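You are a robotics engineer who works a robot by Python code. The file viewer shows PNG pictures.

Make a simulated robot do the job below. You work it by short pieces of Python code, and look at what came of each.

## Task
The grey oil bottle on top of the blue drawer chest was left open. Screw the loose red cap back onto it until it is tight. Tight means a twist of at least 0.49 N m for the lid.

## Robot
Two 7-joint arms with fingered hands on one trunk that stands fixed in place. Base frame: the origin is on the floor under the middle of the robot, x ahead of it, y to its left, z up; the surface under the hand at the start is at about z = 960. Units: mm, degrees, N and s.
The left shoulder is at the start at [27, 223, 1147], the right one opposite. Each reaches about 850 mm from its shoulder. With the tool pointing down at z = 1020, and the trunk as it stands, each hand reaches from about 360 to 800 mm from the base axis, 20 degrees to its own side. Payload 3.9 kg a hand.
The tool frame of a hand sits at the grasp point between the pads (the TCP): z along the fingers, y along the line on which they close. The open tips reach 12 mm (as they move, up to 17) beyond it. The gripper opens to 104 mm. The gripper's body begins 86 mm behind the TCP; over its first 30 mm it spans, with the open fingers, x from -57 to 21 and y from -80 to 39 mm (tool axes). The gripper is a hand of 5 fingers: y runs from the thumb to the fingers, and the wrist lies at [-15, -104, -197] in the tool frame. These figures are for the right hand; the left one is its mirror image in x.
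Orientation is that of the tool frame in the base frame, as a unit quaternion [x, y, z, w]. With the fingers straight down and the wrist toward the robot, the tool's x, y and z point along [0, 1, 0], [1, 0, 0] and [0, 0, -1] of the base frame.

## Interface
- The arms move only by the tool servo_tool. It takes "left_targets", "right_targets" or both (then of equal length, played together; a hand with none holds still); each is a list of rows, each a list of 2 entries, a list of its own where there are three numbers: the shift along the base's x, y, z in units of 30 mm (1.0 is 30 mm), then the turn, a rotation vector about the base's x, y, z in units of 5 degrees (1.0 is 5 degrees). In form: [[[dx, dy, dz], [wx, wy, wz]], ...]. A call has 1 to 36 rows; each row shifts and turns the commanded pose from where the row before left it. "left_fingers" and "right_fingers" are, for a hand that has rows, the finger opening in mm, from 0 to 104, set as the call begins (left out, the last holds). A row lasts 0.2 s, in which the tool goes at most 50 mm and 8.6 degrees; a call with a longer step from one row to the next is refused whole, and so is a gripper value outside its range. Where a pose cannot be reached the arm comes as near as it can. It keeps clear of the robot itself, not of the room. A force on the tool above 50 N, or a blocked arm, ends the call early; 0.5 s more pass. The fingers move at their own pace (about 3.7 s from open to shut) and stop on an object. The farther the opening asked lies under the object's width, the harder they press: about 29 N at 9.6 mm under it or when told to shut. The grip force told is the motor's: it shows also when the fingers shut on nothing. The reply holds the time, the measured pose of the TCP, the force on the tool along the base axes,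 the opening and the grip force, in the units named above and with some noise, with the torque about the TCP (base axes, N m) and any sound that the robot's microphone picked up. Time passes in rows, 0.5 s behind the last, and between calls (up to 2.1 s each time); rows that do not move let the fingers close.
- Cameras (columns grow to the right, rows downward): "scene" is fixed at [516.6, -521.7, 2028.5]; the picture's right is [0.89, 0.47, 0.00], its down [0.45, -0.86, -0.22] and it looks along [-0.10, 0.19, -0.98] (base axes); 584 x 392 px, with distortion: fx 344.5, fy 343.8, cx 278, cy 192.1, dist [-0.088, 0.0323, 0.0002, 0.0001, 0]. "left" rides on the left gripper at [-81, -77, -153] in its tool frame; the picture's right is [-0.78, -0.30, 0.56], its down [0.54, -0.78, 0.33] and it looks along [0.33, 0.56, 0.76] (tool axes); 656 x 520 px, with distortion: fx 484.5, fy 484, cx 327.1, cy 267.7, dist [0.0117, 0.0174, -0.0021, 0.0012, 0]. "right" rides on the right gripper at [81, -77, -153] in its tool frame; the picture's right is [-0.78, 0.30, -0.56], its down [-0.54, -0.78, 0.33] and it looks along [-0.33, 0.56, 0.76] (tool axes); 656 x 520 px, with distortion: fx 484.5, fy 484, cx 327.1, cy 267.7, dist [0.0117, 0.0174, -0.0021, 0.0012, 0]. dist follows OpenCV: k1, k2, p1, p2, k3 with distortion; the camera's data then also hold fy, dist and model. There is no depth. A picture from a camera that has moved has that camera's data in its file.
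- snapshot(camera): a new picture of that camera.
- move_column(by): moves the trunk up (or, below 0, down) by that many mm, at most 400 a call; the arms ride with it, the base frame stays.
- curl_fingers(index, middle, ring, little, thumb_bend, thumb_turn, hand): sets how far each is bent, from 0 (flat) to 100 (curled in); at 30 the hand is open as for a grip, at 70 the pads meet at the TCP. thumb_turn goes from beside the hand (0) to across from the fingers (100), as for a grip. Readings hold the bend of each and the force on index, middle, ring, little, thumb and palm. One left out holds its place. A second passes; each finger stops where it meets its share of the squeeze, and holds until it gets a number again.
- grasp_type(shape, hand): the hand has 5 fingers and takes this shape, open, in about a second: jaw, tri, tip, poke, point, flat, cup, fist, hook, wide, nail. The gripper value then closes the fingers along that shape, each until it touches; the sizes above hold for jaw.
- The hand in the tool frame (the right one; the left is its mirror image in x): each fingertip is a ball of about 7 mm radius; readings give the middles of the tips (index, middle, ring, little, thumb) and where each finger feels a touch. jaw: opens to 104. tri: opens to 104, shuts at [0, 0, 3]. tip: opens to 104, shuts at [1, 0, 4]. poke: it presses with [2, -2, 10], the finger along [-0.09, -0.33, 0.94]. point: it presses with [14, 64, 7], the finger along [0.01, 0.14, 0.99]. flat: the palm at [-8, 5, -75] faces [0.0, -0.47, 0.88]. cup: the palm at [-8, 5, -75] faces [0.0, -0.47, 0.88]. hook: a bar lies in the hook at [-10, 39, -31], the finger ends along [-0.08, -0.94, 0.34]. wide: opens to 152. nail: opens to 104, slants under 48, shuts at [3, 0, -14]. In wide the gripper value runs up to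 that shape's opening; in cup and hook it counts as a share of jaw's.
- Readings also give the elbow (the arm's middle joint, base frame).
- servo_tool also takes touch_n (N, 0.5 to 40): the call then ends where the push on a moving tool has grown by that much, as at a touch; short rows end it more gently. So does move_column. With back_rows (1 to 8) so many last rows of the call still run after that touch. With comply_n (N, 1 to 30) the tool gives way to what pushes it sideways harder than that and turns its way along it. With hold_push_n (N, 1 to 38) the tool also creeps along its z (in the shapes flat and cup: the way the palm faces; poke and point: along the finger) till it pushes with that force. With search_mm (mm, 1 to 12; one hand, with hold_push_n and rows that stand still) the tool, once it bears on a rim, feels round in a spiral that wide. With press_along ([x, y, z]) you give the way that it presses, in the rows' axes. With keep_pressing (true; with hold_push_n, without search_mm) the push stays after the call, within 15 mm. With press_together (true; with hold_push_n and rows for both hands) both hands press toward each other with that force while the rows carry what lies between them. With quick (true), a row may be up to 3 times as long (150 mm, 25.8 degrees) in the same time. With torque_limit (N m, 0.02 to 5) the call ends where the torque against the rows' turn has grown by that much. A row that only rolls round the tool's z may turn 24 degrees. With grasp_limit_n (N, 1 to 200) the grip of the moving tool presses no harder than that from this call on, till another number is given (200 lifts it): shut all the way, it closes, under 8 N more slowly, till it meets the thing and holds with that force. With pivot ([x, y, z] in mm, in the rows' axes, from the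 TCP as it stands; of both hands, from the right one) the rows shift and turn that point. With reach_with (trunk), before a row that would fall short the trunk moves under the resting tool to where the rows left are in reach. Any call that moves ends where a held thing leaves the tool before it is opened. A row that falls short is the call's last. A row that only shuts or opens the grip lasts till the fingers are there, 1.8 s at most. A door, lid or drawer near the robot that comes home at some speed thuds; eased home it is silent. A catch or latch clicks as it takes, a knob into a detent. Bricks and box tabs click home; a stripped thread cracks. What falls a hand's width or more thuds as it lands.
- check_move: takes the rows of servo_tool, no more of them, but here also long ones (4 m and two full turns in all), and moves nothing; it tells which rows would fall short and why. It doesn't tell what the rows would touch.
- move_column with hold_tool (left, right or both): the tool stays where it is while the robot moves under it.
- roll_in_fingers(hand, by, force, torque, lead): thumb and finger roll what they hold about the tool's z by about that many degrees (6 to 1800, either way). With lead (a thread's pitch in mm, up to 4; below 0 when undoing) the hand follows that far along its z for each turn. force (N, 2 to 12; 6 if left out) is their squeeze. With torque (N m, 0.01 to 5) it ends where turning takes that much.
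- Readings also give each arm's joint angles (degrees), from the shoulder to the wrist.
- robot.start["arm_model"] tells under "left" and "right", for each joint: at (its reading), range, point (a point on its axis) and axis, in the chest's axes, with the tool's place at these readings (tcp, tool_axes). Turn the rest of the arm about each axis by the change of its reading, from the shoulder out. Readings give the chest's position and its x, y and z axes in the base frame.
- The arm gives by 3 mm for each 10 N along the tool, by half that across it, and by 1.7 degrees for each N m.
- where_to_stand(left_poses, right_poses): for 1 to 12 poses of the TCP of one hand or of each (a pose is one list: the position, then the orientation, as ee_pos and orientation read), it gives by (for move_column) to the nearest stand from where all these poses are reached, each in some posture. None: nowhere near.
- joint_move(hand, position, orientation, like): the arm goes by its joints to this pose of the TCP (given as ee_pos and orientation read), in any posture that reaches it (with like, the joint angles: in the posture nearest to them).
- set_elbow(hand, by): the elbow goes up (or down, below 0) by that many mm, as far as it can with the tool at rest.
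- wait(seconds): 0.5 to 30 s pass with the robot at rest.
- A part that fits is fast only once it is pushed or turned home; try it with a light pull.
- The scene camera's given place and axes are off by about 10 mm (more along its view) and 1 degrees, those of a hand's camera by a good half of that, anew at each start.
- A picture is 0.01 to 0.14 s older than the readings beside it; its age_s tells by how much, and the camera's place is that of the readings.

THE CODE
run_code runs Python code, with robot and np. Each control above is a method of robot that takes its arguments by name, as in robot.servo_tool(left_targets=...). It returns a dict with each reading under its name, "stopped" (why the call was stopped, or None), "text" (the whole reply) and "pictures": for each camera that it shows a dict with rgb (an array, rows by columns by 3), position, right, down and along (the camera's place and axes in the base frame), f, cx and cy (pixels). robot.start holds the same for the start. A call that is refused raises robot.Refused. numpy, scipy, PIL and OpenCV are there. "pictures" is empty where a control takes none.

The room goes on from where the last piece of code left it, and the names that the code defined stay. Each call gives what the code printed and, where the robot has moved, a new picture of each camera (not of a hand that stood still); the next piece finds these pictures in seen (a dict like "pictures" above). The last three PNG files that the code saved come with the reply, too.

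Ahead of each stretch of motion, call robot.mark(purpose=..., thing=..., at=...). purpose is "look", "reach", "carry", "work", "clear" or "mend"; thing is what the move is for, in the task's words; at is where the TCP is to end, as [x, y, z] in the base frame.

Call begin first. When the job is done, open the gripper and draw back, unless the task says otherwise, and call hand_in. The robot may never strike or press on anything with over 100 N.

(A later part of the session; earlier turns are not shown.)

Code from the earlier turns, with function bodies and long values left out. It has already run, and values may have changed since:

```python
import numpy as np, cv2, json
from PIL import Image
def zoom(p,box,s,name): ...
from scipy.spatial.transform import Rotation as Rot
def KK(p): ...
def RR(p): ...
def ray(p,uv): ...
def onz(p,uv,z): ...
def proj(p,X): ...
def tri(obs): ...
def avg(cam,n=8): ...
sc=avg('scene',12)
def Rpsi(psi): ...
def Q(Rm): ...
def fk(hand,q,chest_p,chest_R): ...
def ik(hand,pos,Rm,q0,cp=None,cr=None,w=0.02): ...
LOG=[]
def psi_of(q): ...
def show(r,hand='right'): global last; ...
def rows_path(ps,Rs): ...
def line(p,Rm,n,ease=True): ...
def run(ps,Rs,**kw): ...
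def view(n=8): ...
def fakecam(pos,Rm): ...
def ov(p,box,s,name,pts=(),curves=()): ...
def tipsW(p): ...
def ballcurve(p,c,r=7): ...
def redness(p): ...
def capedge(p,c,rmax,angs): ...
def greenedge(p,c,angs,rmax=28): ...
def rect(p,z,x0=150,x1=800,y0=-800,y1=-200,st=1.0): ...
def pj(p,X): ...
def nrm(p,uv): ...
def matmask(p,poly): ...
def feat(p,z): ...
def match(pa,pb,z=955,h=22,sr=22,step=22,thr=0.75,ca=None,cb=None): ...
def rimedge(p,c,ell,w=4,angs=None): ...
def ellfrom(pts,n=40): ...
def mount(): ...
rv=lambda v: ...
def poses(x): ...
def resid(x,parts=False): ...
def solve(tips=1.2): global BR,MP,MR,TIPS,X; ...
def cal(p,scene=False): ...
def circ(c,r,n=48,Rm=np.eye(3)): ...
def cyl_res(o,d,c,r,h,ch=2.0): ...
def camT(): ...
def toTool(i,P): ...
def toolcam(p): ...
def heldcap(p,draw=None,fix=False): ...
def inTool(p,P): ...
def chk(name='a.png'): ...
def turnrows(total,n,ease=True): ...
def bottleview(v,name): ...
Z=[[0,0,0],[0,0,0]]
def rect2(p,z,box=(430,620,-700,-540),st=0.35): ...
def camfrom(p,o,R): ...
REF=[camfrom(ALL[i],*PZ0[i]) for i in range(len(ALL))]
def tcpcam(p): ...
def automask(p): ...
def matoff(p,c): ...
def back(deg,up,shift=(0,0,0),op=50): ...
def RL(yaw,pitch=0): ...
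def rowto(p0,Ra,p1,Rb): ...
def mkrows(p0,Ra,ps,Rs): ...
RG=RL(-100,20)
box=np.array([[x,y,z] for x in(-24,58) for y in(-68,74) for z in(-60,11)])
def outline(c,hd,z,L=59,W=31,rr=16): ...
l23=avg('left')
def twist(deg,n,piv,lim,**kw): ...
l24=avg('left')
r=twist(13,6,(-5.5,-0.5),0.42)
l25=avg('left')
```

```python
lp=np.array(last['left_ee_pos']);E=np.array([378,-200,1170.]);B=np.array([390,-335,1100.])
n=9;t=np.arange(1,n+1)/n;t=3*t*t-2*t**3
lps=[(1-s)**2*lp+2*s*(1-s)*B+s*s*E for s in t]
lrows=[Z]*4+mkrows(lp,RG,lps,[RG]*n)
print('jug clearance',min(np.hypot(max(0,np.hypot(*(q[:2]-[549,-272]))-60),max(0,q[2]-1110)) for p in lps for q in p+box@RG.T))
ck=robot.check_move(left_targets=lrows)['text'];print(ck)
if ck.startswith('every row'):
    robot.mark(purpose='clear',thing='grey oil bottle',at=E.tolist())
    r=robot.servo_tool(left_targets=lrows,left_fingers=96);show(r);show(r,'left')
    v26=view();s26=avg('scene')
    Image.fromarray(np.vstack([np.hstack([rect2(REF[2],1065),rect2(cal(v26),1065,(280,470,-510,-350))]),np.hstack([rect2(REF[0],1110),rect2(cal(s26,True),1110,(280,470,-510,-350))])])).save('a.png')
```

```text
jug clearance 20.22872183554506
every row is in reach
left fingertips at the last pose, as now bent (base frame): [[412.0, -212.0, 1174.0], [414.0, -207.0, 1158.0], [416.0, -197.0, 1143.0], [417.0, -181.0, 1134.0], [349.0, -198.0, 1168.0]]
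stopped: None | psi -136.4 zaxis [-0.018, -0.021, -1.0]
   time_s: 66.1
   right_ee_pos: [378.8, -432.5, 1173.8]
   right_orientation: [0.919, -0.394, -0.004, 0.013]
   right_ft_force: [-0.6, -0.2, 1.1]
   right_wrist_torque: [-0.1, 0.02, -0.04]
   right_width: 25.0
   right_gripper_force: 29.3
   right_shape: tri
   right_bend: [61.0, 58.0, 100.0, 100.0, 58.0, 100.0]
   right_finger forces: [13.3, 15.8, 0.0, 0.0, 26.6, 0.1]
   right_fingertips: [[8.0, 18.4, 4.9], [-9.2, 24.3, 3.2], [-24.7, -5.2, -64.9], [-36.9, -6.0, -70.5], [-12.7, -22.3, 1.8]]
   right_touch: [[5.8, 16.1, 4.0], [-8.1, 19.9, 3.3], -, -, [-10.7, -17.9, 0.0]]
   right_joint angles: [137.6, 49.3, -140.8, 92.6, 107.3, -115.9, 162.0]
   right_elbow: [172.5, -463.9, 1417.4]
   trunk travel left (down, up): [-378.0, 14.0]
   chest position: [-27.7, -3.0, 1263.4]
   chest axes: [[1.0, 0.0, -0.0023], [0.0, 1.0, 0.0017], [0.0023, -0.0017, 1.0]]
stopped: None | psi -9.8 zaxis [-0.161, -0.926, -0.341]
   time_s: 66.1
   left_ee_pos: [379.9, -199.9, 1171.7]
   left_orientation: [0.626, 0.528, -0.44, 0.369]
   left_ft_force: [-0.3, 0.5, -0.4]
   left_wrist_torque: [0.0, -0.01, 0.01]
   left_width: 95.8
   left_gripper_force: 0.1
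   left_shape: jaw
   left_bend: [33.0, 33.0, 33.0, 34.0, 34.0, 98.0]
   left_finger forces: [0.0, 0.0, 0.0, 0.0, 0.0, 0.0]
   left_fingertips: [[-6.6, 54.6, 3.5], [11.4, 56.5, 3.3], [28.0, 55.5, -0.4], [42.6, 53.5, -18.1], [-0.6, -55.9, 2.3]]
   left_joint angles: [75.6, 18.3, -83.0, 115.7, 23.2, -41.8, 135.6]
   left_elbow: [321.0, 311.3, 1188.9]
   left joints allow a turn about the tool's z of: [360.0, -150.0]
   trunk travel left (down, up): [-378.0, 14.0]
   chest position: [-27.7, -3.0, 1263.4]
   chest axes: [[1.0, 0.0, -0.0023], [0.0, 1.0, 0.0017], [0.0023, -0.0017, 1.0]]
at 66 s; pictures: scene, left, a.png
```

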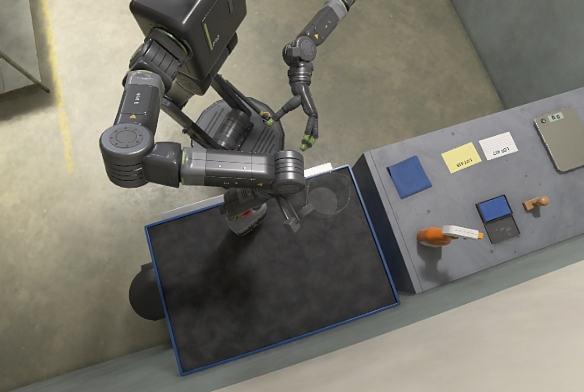

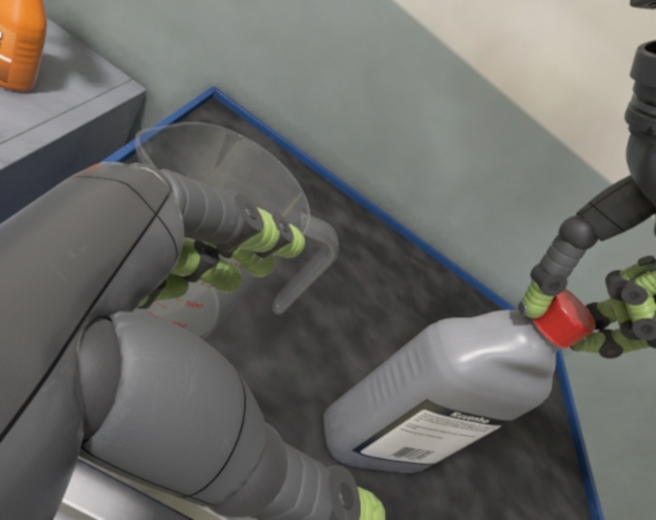

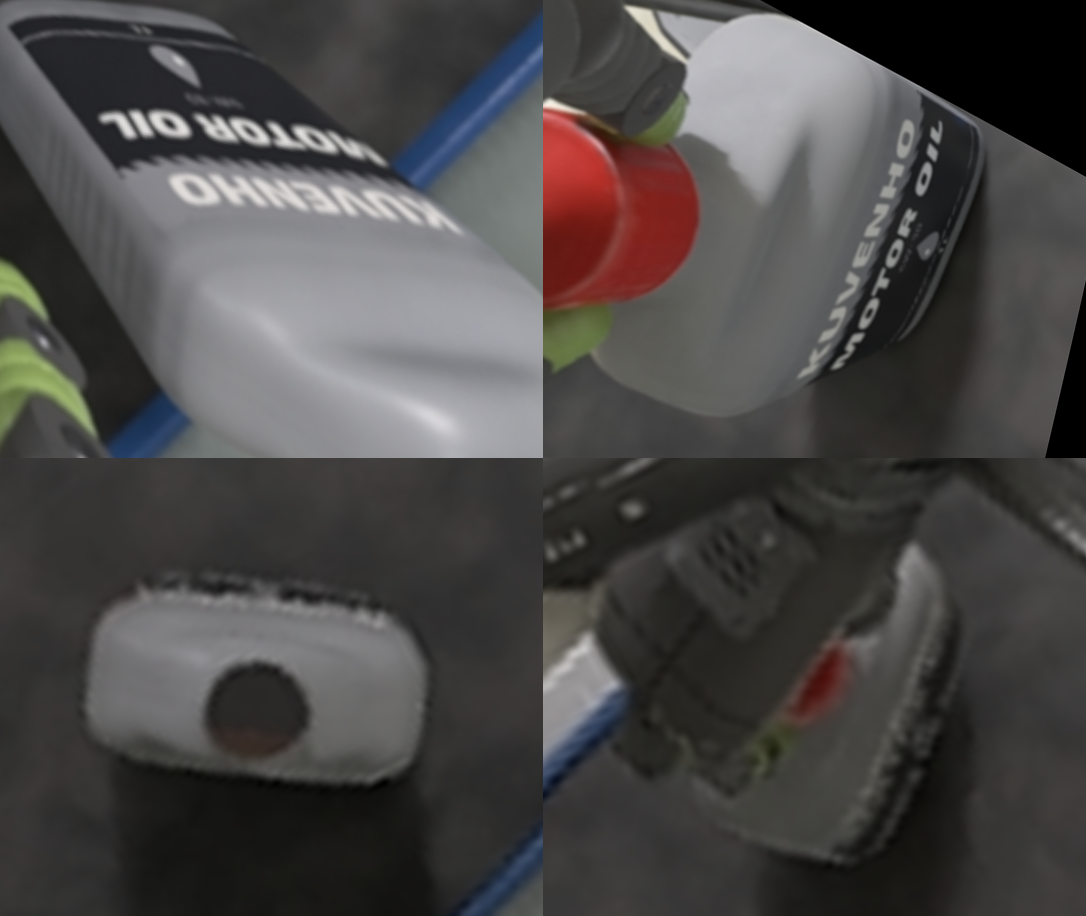

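```python
rp=np.array(last['right_ee_pos']);T=np.array([522.5,-617.5]);n=26;u=np.arange(0,n+1)/n
ss=lambda x:(lambda c:3*c*c-2*c**3)(np.clip(x,0,1))
h=ss((u-0.10)/0.86);z=27*ss(u/0.18)-17*ss((u-0.72)/0.28)
rows=[[[float((T[0]-rp[0])*a/30),float((T[1]-rp[1])*a/30),float(b/30)],[0,0,float(105*a/5)]] for a,b in zip(np.diff(h),np.diff(z))]
ck=robot.check_move(right_targets=rows)['text'];print(ck)
if ck.startswith('every row'):
    robot.mark(purpose='carry',thing='grey oil bottle',at=[522.5,-617.5,1174])
    r=robot.servo_tool(right_targets=rows);show(r)
    if r['stopped'] is None:
        dz=r['right_ee_pos'][2]-1173.8+3.0
        r=robot.servo_tool(right_targets=[[[0,0,-dz*k/30],[0,0,0]] for k in (.3,.27,.2,.13,.1)]+[Z]*2);show(r)
    v27=view();bottleview(v27,'b.png');zoom(avg('left'),(250,100,656,420),3,'a.png')
```

```text
every row is in reach
right fingertips at the last pose, as now bent (base frame): [[544.0, -620.0, 1177.0], [539.0, -638.0, 1178.0], [504.0, -636.0, 1245.0], [497.0, -645.0, 1250.0], [498.0, -616.0, 1179.0]]
stopped: None | psi -31.7 zaxis [0.023, -0.003, -1.0]
   time_s: 71.7
   right_ee_pos: [524.2, -616.9, 1180.9]
   right_orientation: [0.873, 0.487, 0.009, 0.007]
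   right_ft_force: [-1.0, -0.1, -8.7]
   right_wrist_torque: [0.02, -0.05, 0.02]
   right_width: 24.1
   right_gripper_force: 29.4
   right_shape: tri
   right_bend: [61.0, 58.0, 100.0, 100.0, 58.0, 100.0]
   right_finger forces: [13.8, 13.2, 0.1, 0.1, 26.1, 0.1]
   right_fingertips: [[10.4, 19.1, 4.0], [-8.5, 24.4, 3.8], [-24.7, -5.2, -64.9], [-36.9, -6.0, -70.5], [-11.4, -22.4, 1.2]]
   right_touch: [[6.8, 16.7, 3.6], [-7.2, 18.4, 3.7], -, -, [-9.9, -18.3, 1.4]]
   right_joint angles: [123.7, 69.5, -116.9, 66.4, 80.8, -64.6, 29.2]
   right_elbow: [121.8, -523.6, 1328.6]
   right joints allow a turn about the tool's z of: [80.0, -50.0]
   trunk travel left (down, up): [-378.0, 14.0]
   chest position: [-27.4, -3.6, 1263.9]
   chest axes: [[1.0, 0.0, -0.0034], [0.0, 1.0, 0.0034], [0.0034, -0.0034, 1.0]]
stopped: None | psi -31.8 zaxis [0.024, -0.007, -1.0]
   time_s: 73.1
   right_ee_pos: [523.4, -617.3, 1174.7]
   right_orientation: [0.874, 0.487, 0.009, 0.009]
   right_ft_force: [-1.2, -0.5, -0.7]
   right_mean force: [-1.12, 0.02, -1.17]
   right_wrist_torque: [0.01, -0.04, 0.01]
   right_width: 24.1
   right_gripper_force: 28.9
   right_shape: tri
   right_bend: [61.0, 58.0, 100.0, 100.0, 58.0, 100.0]
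   right_finger forces: [13.7, 12.9, 0.1, 0.1, 27.2, 0.1]
   right_fingertips: [[10.4, 19.1, 4.0], [-8.5, 24.4, 3.8], [-24.7, -5.2, -64.9], [-36.9, -6.0, -70.5], [-11.4, -22.4, 1.2]]
   right_touch: [[6.7, 16.3, 4.5], [-8.1, 19.0, 3.2], -, -, [-9.8, -18.1, 0.7]]
   right_joint angles: [122.8, 69.9, -116.9, 66.8, 80.5, -63.7, 29.7]
   right_elbow: [124.0, -523.2, 1323.7]
   right joints allow a turn about the tool's z of: [80.0, -60.0]
   trunk travel left (down, up): [-378.0, 14.0]
   chest position: [-29.2, -3.0, 1264.8]
   chest axes: [[1.0, -0.0001, -0.0023], [0.0001, 1.0, 0.0024], [0.0023, -0.0024, 1.0]]
at 73 s; pictures: scene, right, b.png, a.png
```

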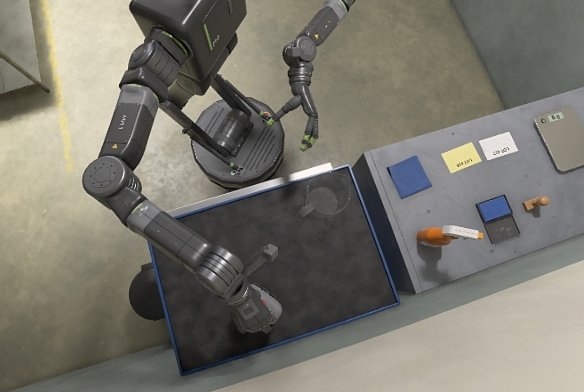

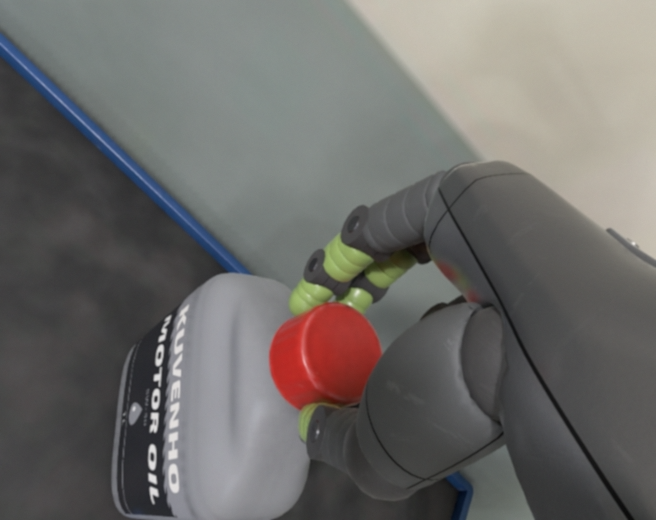

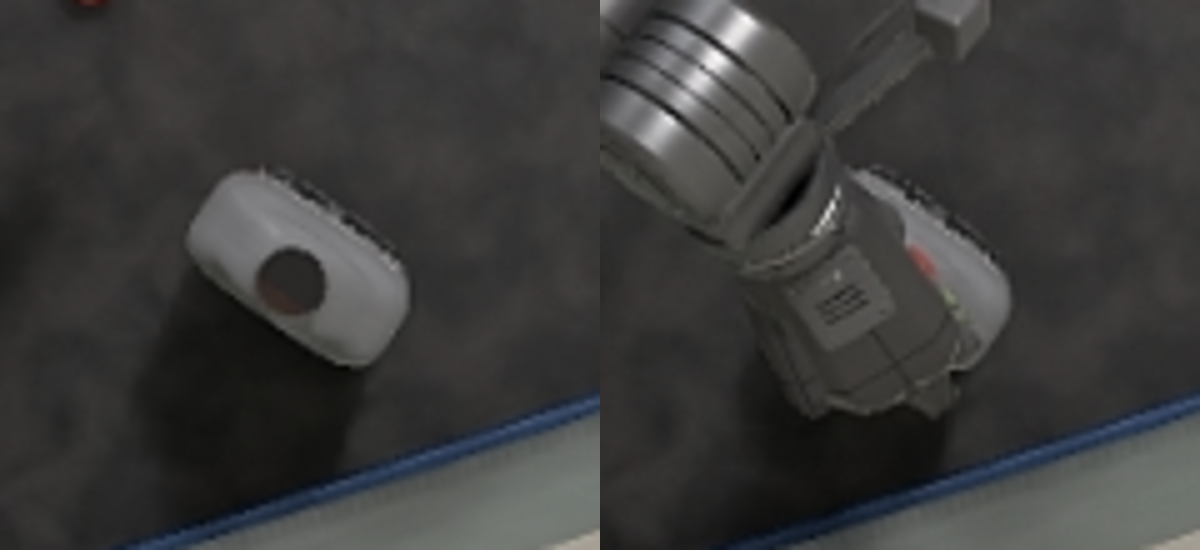

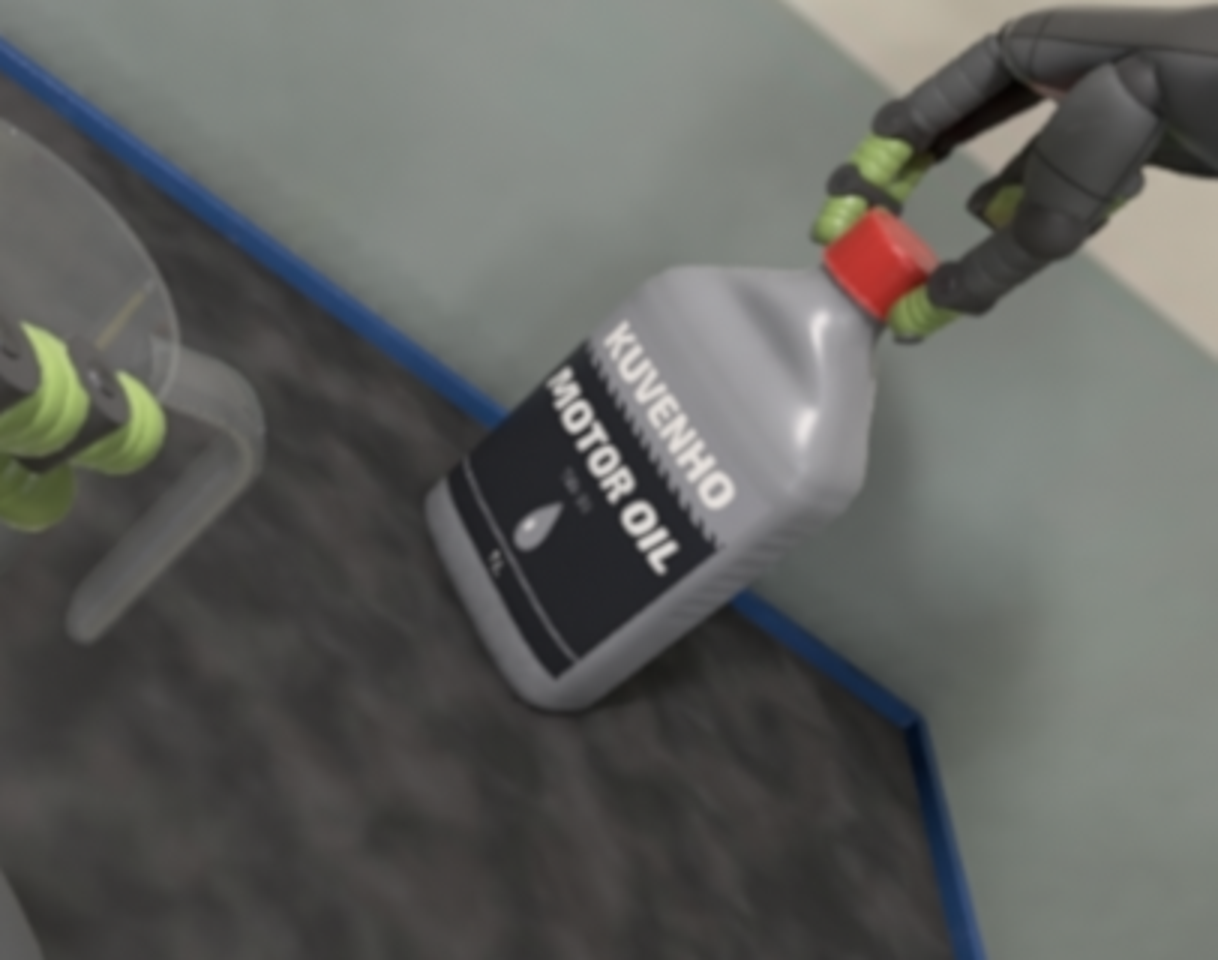

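```python
rp=np.array(last['right_ee_pos']);rR=Rot.from_quat(last['right_orientation']).as_matrix()
E=np.array([380,-500,1285.]);B1=rp+[0,0,80];B2=rp+[-20,15,110]
n=10;t=ss(np.arange(1,n+1)/n)
ps=[(1-s)**3*rp+3*s*(1-s)**2*B1+3*s*s*(1-s)*B2+s**3*E for s in t]
rows=[Z]*5+mkrows(rp,rR,ps,[rR]*n)
ck=robot.check_move(right_targets=rows)['text'];print(ck)
if ck.startswith('every row'):
    robot.mark(purpose='clear',thing='red cap',at=E.tolist())
    r=robot.servo_tool(right_targets=rows,right_fingers=90);show(r)
sf=avg('scene');lf=avg('left')
Image.fromarray(np.vstack([sc['rgb'][130:392,120:584],sf['rgb'][130:392,120:584]])).resize((1160,1310),Image.BICUBIC).save('a.png')
zoom(lf,(370,130,620,360),4,'b.png')
print([l for q in LOG for l in q['text'].split('\n') if 'sound' in l.lower() or 'heard' in l.lower() or 'crack' in l.lower() or 'thud' in l.lower()])
```

```text
every row is in reach
right fingertips at the last pose, as now bent (base frame): [[401.0, -502.0, 1278.0], [396.0, -519.0, 1278.0], [361.0, -518.0, 1346.0], [353.0, -528.0, 1351.0], [355.0, -498.0, 1280.0]]
stopped: None | psi -31.7 zaxis [0.023, -0.008, -1.0]
   time_s: 79.9
   right_ee_pos: [380.0, -499.7, 1283.4]
   right_orientation: [0.874, 0.487, 0.008, 0.009]
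   right_ft_force: [0.4, -0.5, 0.1]
   right_wrist_torque: [0.02, 0.01, 0.0]
   right_width: 90.6
   right_gripper_force: 0.0
   right_shape: tri
   right_bend: [36.0, 35.0, 95.0, 96.0, 36.0, 98.0]
   right_finger forces: [0.0, 0.0, 0.1, 0.0, 0.0, 0.0]
   right_fingertips: [[9.1, 52.3, 3.4], [-8.0, 51.9, 4.7], [-24.7, -6.7, -55.8], [-36.0, -8.4, -62.0], [-0.1, -52.6, 2.7]]
   right_joint angles: [144.4, 83.5, -106.9, 105.4, 75.4, -99.3, 45.8]
   right_elbow: [49.9, -544.3, 1308.7]
   right joints allow a turn about the tool's z of: [70.0, -120.0]
   trunk travel left (down, up): [-377.0, 14.0]
   chest position: [-29.7, -2.7, 1264.6]
   chest axes: [[1.0, 0.0, -0.0019], [0.0, 1.0, 0.0022], [0.0019, -0.0022, 1.0]]
[]
at 80 s; pictures: scene, right, a.png, b.png
```

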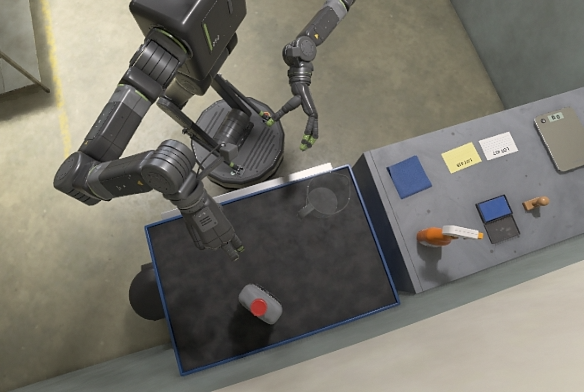

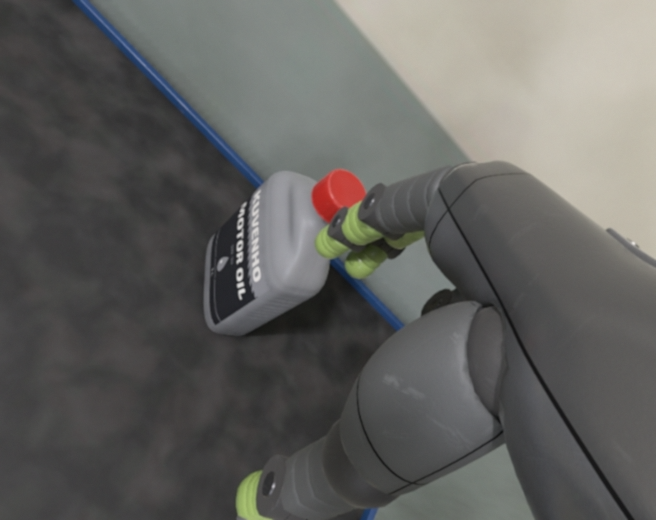

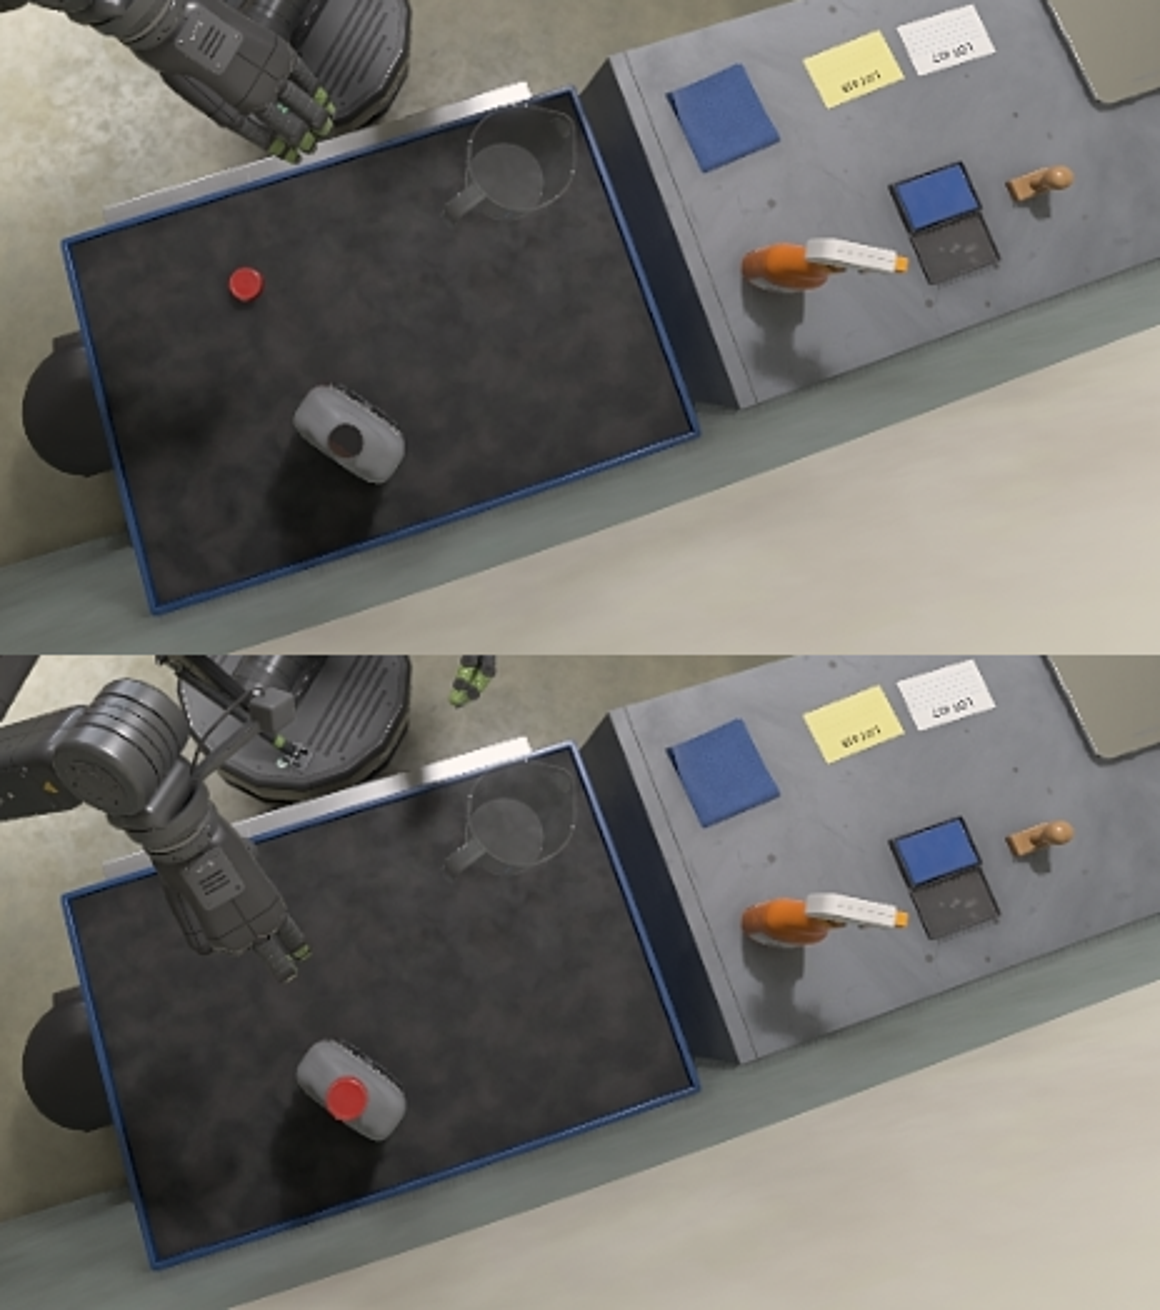

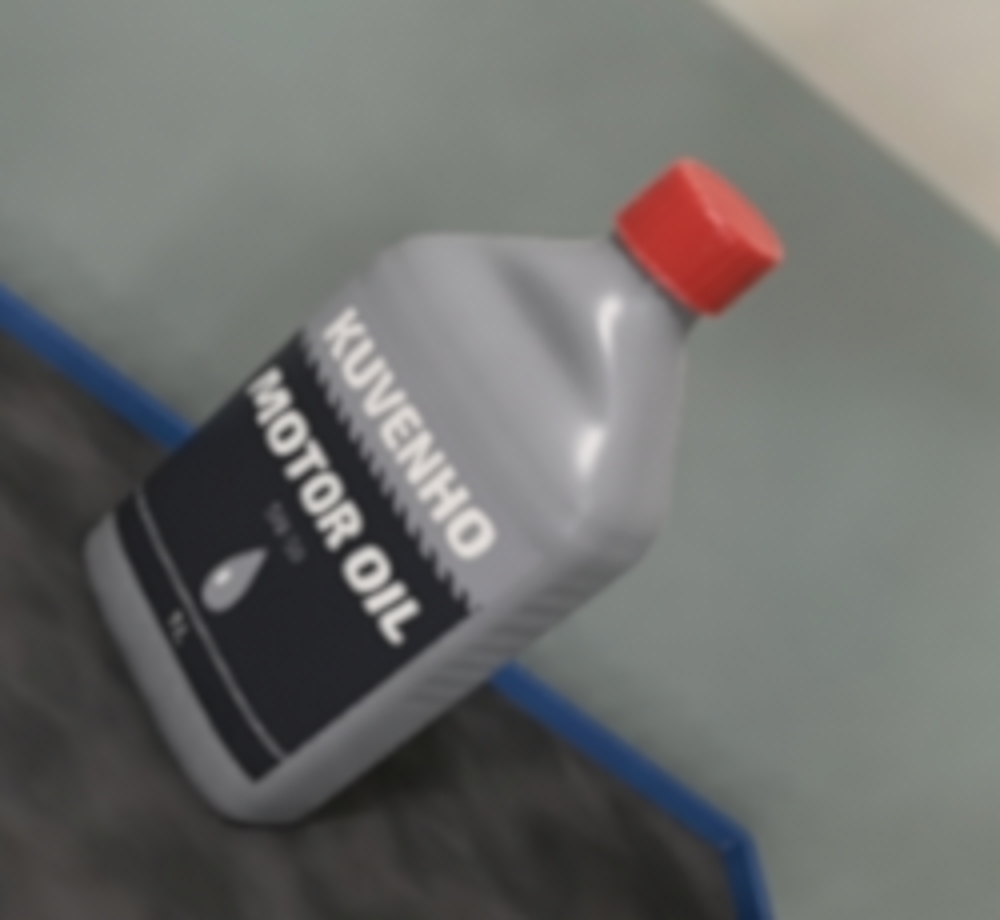

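Request:
hand_in()

```text
Handed in.
```

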